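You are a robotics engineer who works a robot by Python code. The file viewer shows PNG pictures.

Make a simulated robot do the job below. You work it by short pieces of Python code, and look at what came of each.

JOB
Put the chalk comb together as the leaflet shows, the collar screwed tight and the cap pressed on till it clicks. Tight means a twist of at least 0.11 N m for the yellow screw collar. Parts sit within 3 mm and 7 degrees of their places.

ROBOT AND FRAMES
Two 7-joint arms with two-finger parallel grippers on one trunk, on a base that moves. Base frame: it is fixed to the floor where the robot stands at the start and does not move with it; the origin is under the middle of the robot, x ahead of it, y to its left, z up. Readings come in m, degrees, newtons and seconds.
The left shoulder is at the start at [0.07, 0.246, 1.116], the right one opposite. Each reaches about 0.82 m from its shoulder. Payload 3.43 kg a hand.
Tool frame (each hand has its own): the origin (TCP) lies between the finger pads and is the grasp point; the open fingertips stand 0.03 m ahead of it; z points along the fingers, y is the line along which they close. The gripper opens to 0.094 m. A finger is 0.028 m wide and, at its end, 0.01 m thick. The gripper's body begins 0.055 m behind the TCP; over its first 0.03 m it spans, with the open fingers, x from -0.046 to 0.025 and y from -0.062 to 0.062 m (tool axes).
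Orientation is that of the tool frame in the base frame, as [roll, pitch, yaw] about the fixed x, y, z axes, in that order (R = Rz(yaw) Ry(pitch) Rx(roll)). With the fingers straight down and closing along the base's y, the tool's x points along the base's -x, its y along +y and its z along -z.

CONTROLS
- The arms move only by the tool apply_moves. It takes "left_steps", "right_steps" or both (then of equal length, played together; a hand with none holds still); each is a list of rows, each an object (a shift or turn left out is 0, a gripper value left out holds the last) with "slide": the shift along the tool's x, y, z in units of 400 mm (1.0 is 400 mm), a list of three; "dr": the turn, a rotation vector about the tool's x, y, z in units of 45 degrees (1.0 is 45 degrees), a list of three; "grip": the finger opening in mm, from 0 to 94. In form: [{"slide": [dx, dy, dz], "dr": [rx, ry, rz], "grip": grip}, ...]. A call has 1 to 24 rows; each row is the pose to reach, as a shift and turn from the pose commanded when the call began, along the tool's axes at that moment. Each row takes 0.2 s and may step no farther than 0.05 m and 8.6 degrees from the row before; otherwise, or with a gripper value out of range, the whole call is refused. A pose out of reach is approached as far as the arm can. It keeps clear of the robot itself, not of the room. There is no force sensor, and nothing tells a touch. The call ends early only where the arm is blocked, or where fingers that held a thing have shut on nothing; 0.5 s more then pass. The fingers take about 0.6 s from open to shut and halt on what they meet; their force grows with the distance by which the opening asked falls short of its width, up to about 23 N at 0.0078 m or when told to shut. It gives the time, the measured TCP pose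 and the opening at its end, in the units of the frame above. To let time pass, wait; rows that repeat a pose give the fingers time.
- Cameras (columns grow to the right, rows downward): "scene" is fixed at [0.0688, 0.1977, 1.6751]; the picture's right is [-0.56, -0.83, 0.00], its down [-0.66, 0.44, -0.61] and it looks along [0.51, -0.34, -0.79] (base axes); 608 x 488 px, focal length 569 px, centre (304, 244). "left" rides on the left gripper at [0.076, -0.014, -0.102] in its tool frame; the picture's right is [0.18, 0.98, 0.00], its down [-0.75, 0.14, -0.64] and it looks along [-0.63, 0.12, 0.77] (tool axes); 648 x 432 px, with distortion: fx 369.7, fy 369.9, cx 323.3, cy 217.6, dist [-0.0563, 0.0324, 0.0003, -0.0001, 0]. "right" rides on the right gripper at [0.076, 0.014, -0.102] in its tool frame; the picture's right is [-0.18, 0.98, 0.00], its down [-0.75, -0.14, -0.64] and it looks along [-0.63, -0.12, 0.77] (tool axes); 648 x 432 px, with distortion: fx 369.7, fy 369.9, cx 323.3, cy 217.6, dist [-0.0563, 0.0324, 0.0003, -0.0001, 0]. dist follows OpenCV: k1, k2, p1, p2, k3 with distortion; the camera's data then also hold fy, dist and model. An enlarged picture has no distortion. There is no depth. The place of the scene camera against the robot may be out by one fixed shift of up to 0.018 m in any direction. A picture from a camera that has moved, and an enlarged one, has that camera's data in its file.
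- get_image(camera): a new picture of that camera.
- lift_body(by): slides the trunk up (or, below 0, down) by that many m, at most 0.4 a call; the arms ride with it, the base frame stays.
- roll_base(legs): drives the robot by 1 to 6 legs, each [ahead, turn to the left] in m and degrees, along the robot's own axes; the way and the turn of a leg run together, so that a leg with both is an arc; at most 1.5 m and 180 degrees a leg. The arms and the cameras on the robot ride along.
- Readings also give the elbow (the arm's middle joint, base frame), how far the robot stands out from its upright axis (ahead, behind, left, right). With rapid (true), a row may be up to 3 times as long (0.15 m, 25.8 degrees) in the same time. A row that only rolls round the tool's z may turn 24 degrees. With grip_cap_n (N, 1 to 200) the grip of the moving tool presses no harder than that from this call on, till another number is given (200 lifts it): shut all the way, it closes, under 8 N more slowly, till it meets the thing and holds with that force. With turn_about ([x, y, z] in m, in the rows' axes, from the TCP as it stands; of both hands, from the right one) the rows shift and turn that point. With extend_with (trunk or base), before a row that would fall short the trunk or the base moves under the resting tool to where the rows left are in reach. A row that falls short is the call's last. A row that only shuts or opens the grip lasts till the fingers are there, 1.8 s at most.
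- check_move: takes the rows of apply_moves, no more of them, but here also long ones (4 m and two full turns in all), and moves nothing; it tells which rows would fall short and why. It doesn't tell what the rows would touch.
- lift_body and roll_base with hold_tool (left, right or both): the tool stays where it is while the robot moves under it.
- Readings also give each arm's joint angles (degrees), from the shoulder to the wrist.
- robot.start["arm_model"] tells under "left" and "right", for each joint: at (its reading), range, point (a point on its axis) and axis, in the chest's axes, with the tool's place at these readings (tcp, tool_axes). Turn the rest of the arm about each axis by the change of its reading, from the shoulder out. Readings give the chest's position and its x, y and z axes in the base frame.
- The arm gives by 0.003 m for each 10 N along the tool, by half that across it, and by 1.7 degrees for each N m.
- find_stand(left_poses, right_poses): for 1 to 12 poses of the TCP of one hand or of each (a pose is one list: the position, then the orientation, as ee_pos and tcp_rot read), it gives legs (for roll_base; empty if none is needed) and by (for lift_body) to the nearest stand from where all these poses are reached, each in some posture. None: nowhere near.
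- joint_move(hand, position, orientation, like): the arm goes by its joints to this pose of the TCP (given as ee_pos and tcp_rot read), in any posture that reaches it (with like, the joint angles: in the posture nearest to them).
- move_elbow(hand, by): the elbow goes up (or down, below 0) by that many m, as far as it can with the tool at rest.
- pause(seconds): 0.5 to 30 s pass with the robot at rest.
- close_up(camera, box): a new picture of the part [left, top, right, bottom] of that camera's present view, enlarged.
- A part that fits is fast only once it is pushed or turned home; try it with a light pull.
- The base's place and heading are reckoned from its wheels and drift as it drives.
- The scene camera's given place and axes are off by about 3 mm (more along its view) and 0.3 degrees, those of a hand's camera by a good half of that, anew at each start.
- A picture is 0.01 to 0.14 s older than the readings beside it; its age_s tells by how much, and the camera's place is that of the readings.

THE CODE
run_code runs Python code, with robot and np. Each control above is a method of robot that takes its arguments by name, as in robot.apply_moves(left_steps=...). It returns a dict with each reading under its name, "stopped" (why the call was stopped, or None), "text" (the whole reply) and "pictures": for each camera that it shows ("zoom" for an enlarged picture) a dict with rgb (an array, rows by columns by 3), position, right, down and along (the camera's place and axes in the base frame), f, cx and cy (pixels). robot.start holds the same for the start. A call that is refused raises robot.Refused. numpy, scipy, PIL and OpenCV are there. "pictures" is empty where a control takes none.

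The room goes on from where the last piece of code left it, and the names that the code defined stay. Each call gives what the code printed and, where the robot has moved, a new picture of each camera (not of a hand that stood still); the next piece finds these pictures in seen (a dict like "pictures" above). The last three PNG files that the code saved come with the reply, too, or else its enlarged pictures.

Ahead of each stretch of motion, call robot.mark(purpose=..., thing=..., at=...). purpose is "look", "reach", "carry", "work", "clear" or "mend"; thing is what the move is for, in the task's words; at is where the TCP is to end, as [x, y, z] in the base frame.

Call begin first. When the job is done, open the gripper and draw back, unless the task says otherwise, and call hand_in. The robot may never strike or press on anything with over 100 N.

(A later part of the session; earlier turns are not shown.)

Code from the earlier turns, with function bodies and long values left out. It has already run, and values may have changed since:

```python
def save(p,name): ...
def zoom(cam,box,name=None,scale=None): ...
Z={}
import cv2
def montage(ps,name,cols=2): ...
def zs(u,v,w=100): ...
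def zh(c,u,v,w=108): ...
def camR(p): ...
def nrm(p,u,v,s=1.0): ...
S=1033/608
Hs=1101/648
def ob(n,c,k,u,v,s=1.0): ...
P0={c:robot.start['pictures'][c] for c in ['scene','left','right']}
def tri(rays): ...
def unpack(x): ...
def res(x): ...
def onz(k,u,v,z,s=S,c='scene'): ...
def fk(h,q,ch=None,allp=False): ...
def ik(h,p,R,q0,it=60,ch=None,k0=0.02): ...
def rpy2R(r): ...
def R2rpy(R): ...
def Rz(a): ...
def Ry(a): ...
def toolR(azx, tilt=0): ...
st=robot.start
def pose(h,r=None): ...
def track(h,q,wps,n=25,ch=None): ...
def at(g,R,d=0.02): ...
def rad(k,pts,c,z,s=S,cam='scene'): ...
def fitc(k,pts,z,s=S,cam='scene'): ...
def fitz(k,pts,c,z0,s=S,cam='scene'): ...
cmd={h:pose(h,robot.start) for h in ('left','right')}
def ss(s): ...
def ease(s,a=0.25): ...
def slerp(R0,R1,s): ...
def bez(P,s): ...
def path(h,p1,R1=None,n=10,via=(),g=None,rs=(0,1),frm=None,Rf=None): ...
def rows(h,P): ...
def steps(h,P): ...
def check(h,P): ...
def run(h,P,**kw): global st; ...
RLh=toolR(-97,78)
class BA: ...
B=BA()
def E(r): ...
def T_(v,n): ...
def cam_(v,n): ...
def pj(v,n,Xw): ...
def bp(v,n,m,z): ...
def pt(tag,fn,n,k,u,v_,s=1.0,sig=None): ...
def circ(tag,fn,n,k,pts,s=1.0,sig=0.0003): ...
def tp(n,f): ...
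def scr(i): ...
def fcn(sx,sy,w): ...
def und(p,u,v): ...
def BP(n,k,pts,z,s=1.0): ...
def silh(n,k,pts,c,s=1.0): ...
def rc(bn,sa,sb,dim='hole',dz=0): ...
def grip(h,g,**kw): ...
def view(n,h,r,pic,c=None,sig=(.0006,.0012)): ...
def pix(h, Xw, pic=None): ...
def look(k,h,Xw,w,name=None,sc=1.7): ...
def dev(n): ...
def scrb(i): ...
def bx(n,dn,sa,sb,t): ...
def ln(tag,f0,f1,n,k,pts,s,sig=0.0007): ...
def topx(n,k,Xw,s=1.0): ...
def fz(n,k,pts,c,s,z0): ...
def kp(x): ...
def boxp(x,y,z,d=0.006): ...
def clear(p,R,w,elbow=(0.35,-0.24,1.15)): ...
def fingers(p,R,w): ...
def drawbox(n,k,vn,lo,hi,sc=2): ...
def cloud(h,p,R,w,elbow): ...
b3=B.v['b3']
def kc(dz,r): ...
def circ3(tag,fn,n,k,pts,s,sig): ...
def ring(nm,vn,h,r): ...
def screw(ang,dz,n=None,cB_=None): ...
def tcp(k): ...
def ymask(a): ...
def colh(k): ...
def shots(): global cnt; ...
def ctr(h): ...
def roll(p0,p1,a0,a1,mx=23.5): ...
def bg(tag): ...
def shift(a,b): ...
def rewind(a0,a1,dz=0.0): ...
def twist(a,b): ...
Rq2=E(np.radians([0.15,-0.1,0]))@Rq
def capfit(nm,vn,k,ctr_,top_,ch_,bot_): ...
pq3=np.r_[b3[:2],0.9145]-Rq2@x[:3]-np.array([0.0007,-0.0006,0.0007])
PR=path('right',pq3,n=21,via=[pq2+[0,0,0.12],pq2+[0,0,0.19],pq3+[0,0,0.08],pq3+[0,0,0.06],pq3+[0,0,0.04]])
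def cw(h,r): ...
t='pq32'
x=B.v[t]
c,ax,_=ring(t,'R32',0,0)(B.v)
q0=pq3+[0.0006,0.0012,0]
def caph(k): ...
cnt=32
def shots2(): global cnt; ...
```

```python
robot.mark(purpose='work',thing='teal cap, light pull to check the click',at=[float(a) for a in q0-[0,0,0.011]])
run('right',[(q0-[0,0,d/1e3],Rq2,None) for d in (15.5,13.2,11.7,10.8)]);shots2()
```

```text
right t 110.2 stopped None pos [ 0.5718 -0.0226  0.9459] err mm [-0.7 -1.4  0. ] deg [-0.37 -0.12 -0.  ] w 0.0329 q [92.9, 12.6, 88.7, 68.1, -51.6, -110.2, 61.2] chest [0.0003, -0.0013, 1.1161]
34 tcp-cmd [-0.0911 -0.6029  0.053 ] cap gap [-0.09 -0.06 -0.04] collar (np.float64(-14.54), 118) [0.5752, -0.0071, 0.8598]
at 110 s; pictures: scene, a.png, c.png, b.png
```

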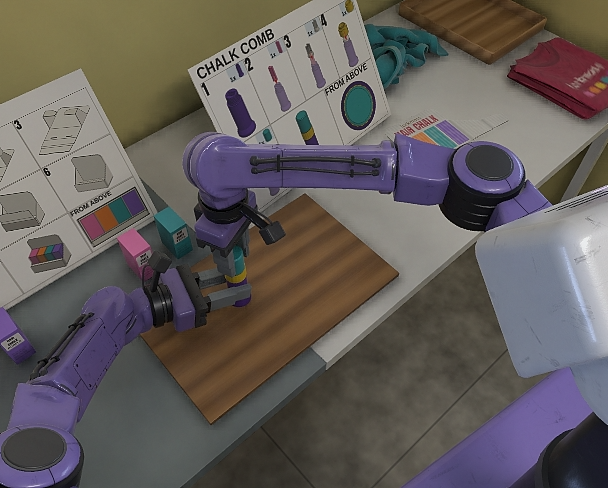

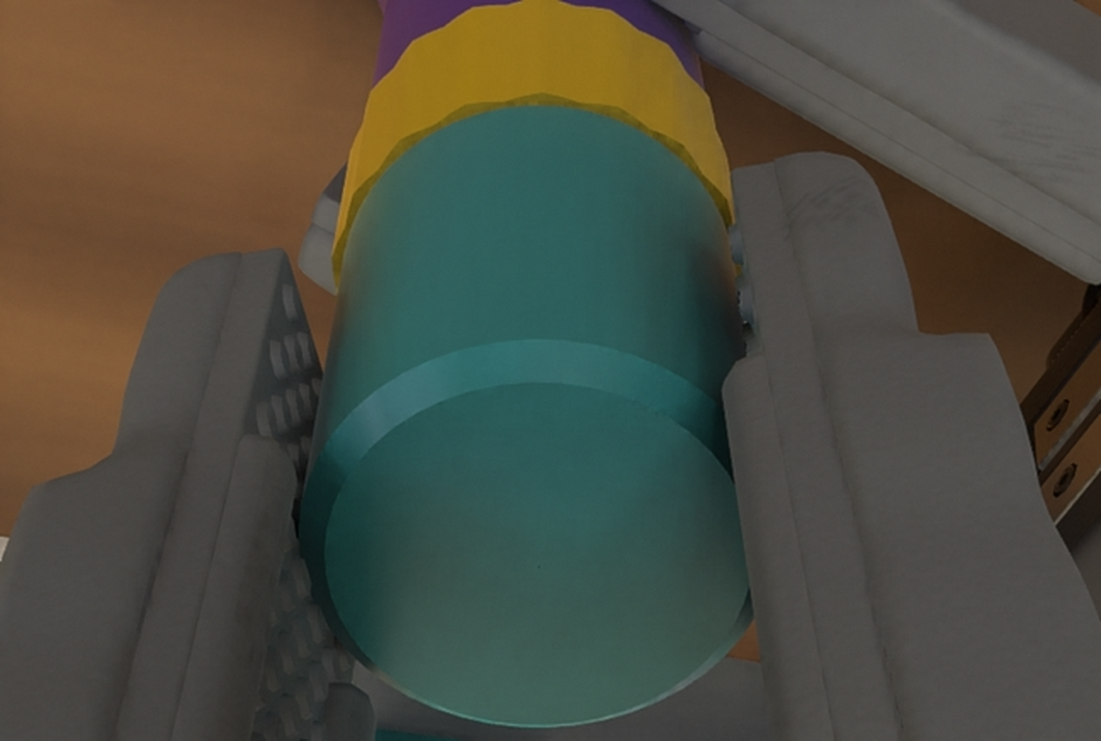

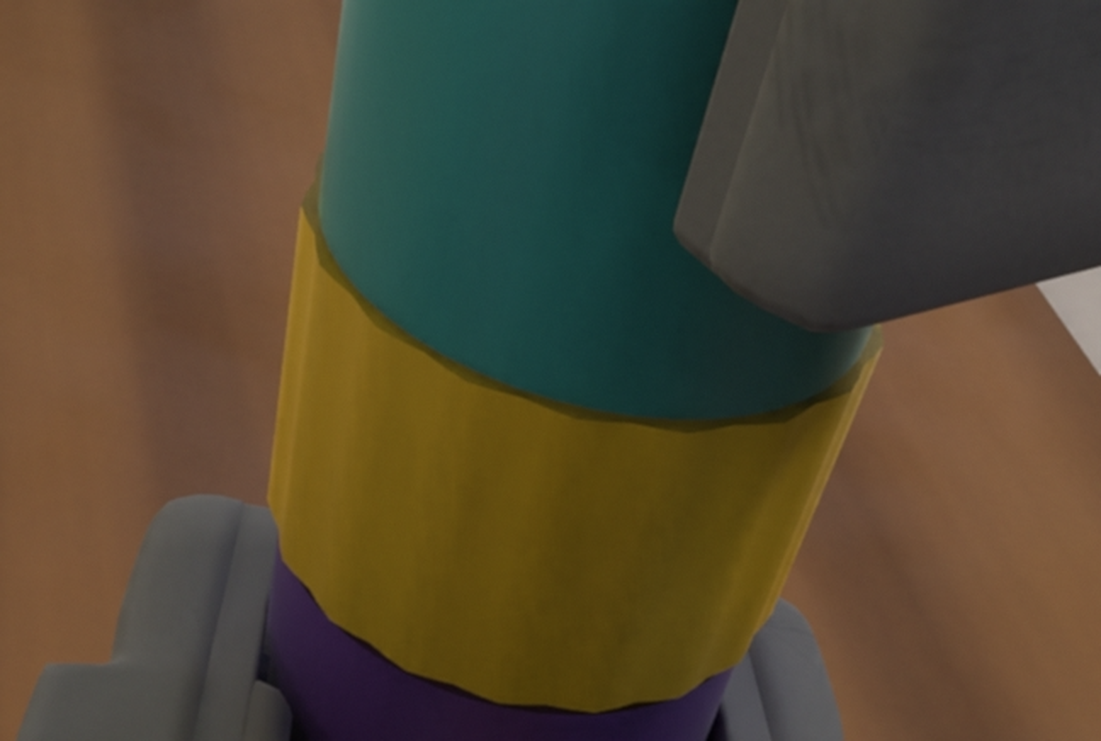

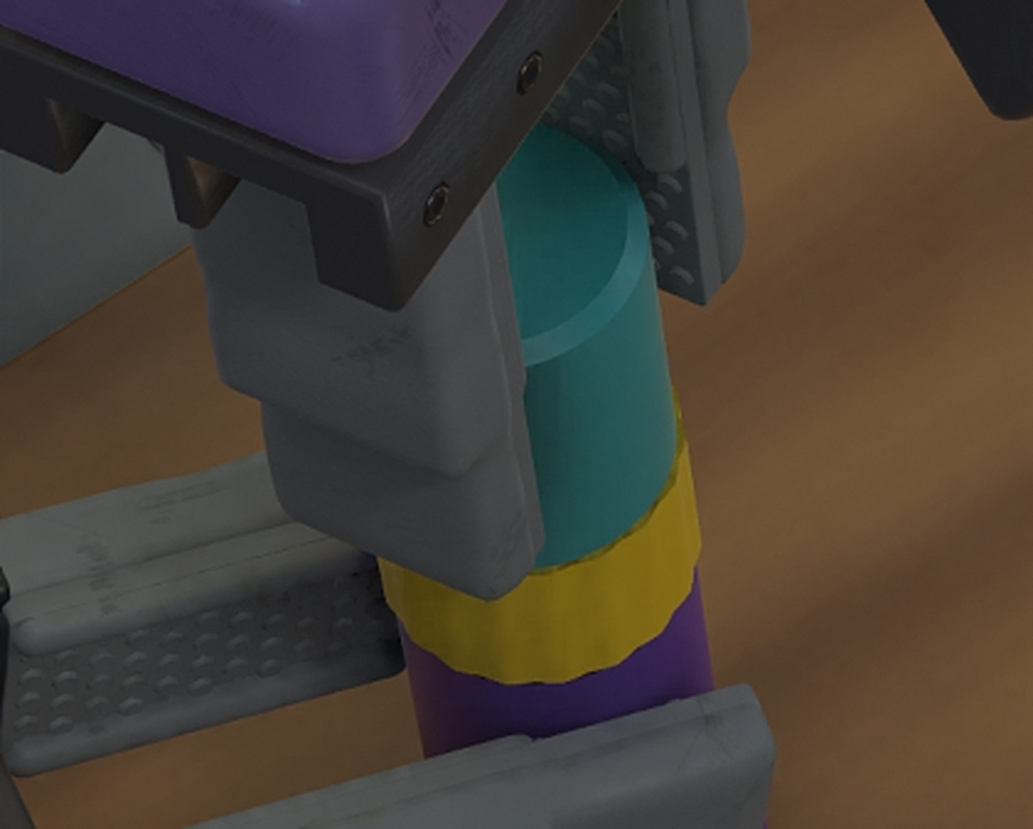

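```python
pn=q0-[0,0,0.0127];pe=np.array([0.47,-0.17,1.07])
robot.mark(purpose='clear',thing='teal cap',at=[float(a) for a in pe])
run('right',[(pn,Rq2,None),(pn,Rq2,66)]);assert st['right_gripper_width']>0.06
PR=path('right',pe,n=13,via=[pn+[0,0,0.08],pn+[0,0,0.12]]);print(steps('right',PR))
run('right',PR)
look('L35','left',b3[:3]+[0,0,-0.003],230,'c.png');look('s35','scene',b3[:3]-[0,0,0.015],100,'b.png');print(caph('L35'),colh('L35'))
```

```text
right t 111.2 stopped None pos [ 0.5732 -0.0222  0.9451] err mm [ 0.7 -1.   1.1] deg [-0.46 -0.17 -0.  ] w 0.066 q [92.9, 12.6, 88.6, 68.1, -51.6, -110.1, 61.1] chest [0.0003, -0.0011, 1.1163]
(np.float64(0.036401382720422155), np.float64(0.0))
right t 114.2 stopped None pos [ 0.4694 -0.1715  1.0717] err mm [-0.6 -1.5  1.7] deg [-0.32 -0.21 -0.1 ] w 0.066 q [109.5, 46.8, 90.5, 104.3, -29.2, -125.6, 73.4] chest [-0.0007, -0.001, 1.1163]
[-0.04 -0.02  0.  ] (np.float64(-14.54), 118)
at 114 s; pictures: scene, right, c.png, b.png
```

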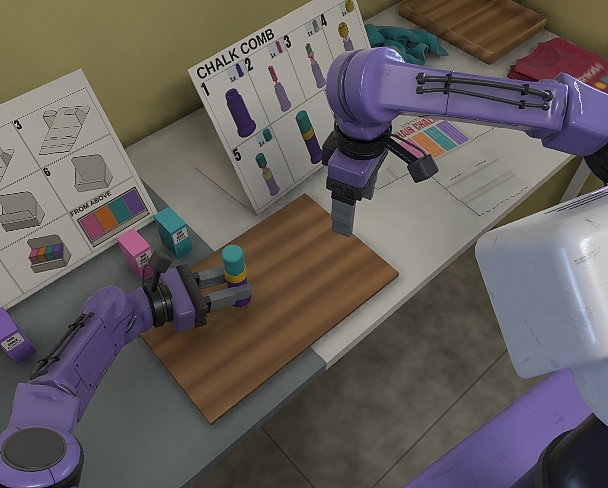

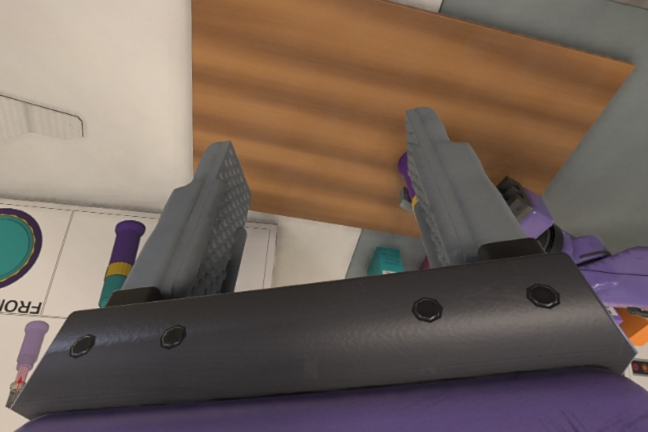

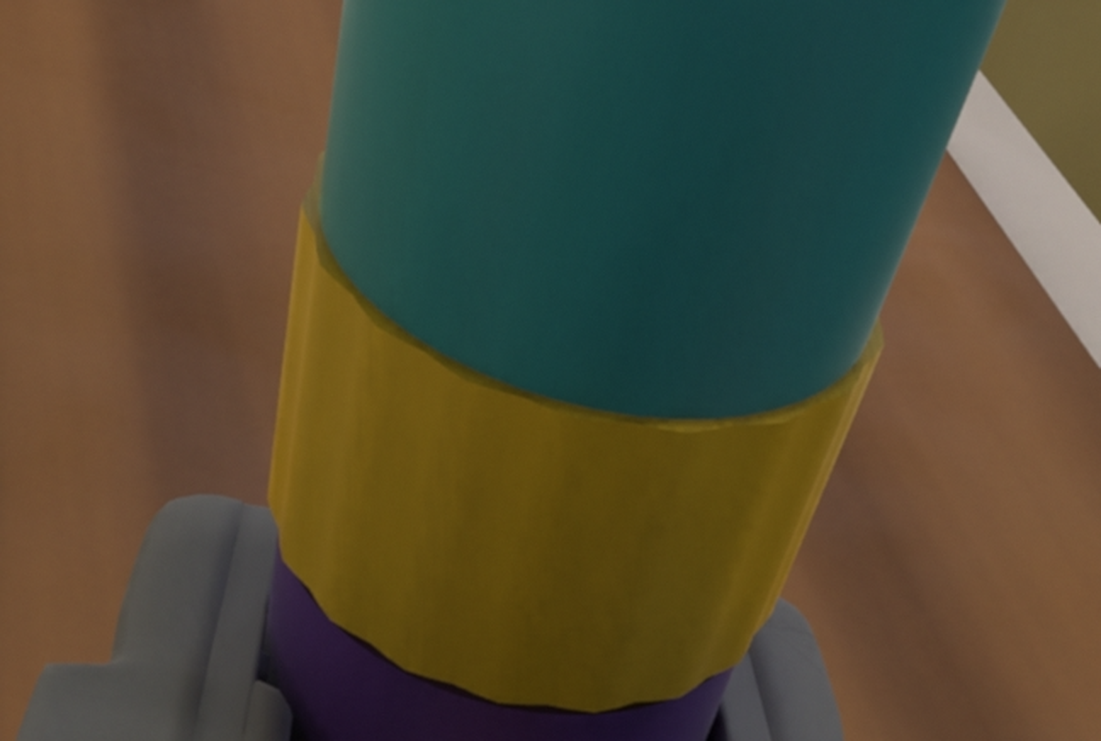

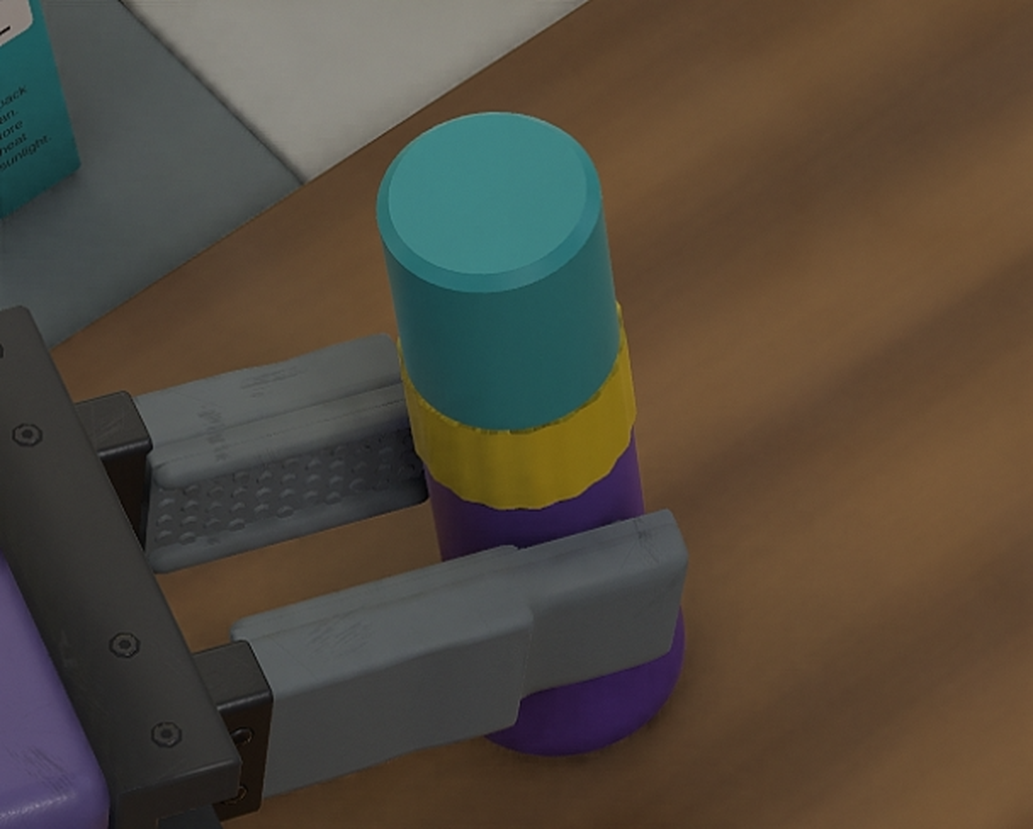

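```python
p0=cmd['left'][0];pe=np.array([0.555,0.14,0.99])
PL=path('left',pe,n=13,via=[p0-RLh[:,2]*0.07,p0-RLh[:,2]*0.13+[0,0,0.02]])
r=robot.check_move(left_steps=rows('left',PL));print(r['text'],steps('left',PL));assert 'every row' in r['text']
robot.mark(purpose='clear',thing='finished chalk comb',at=[float(a) for a in pe])
grip('left',72);assert st['left_gripper_width']>0.065
run('left',PL)
look('s36','scene',b3[:3]-[0,0,0.02],100,'b.png');look('R36','right',b3[:3]-[0,0,0.02],200)
a=robot.get_image(camera='scene')['pictures']['scene'];montage([P0['scene'],a],'a.png')
```

```text
every row is in reach (np.float64(0.023239249508097894), np.float64(0.0))
left t 114.9 stopped None pos [ 0.5744 -0.0068  0.8575] err mm [-0.5 -0.3 -1.8] deg [-0.11 -0.11  0.09] w 0.0715 q [84.0, 19.6, 56.8, 57.7, 39.8, -70.3, 78.4] chest [-0.0002, -0.0011, 1.1163]
left t 117.8 stopped None pos [0.5559 0.142  0.9896] err mm [ 0.9  2.  -0.4] deg [-0.11 -0.11  0.19] w 0.0715 q [105.3, 45.1, 51.5, 78.5, 36.7, -80.3, 91.4] chest [0.0006, 0.001, 1.1163]
a.png 608 488
at 118 s; pictures: scene, left, b.png, a.png
```

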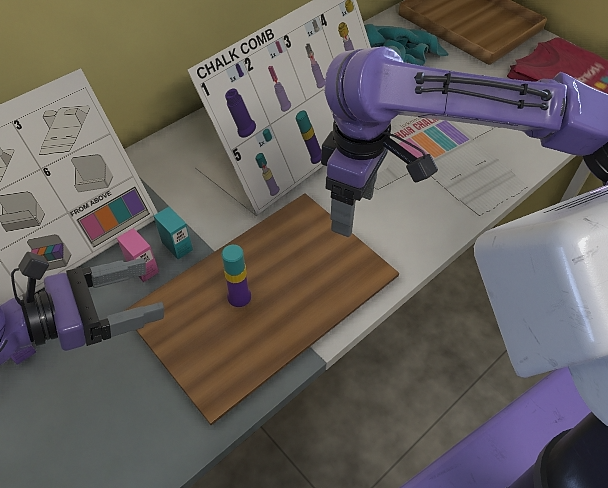

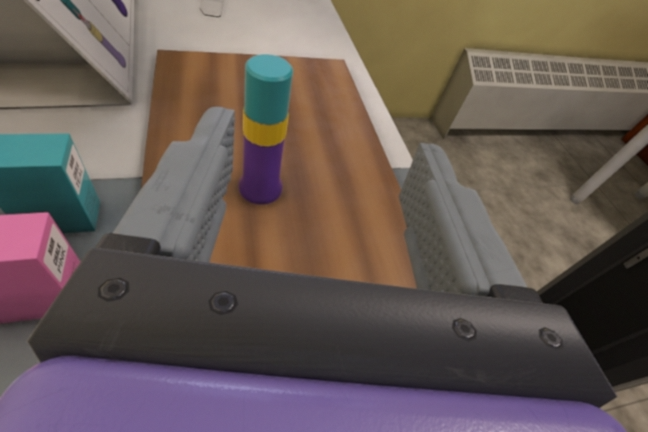

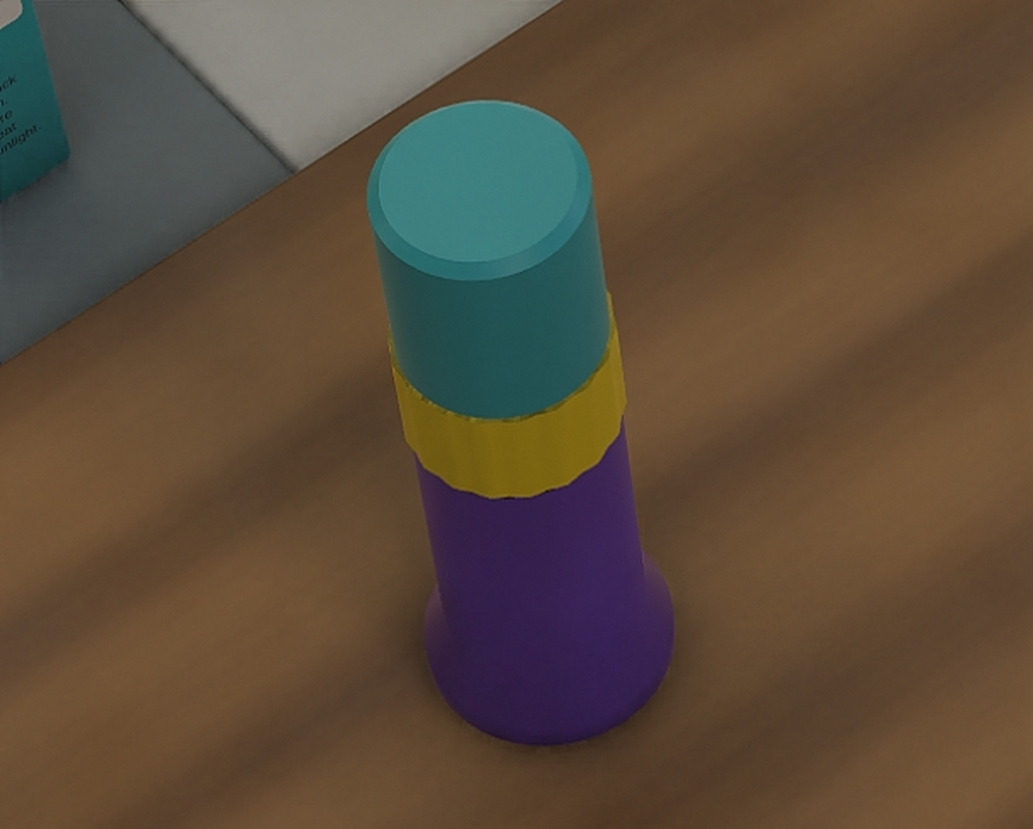

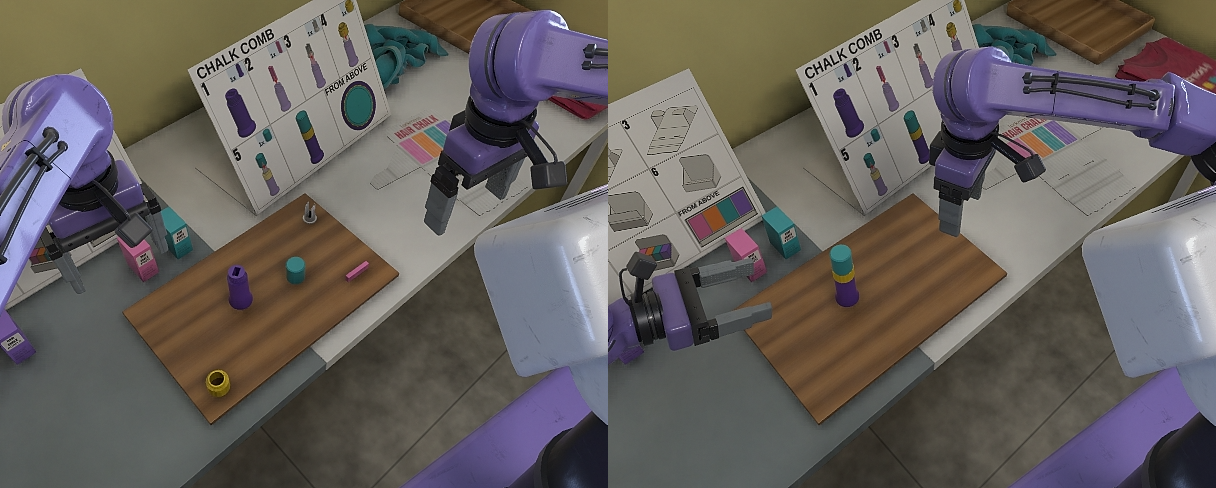

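Request:
hand_in()

```text
Handed in.
```

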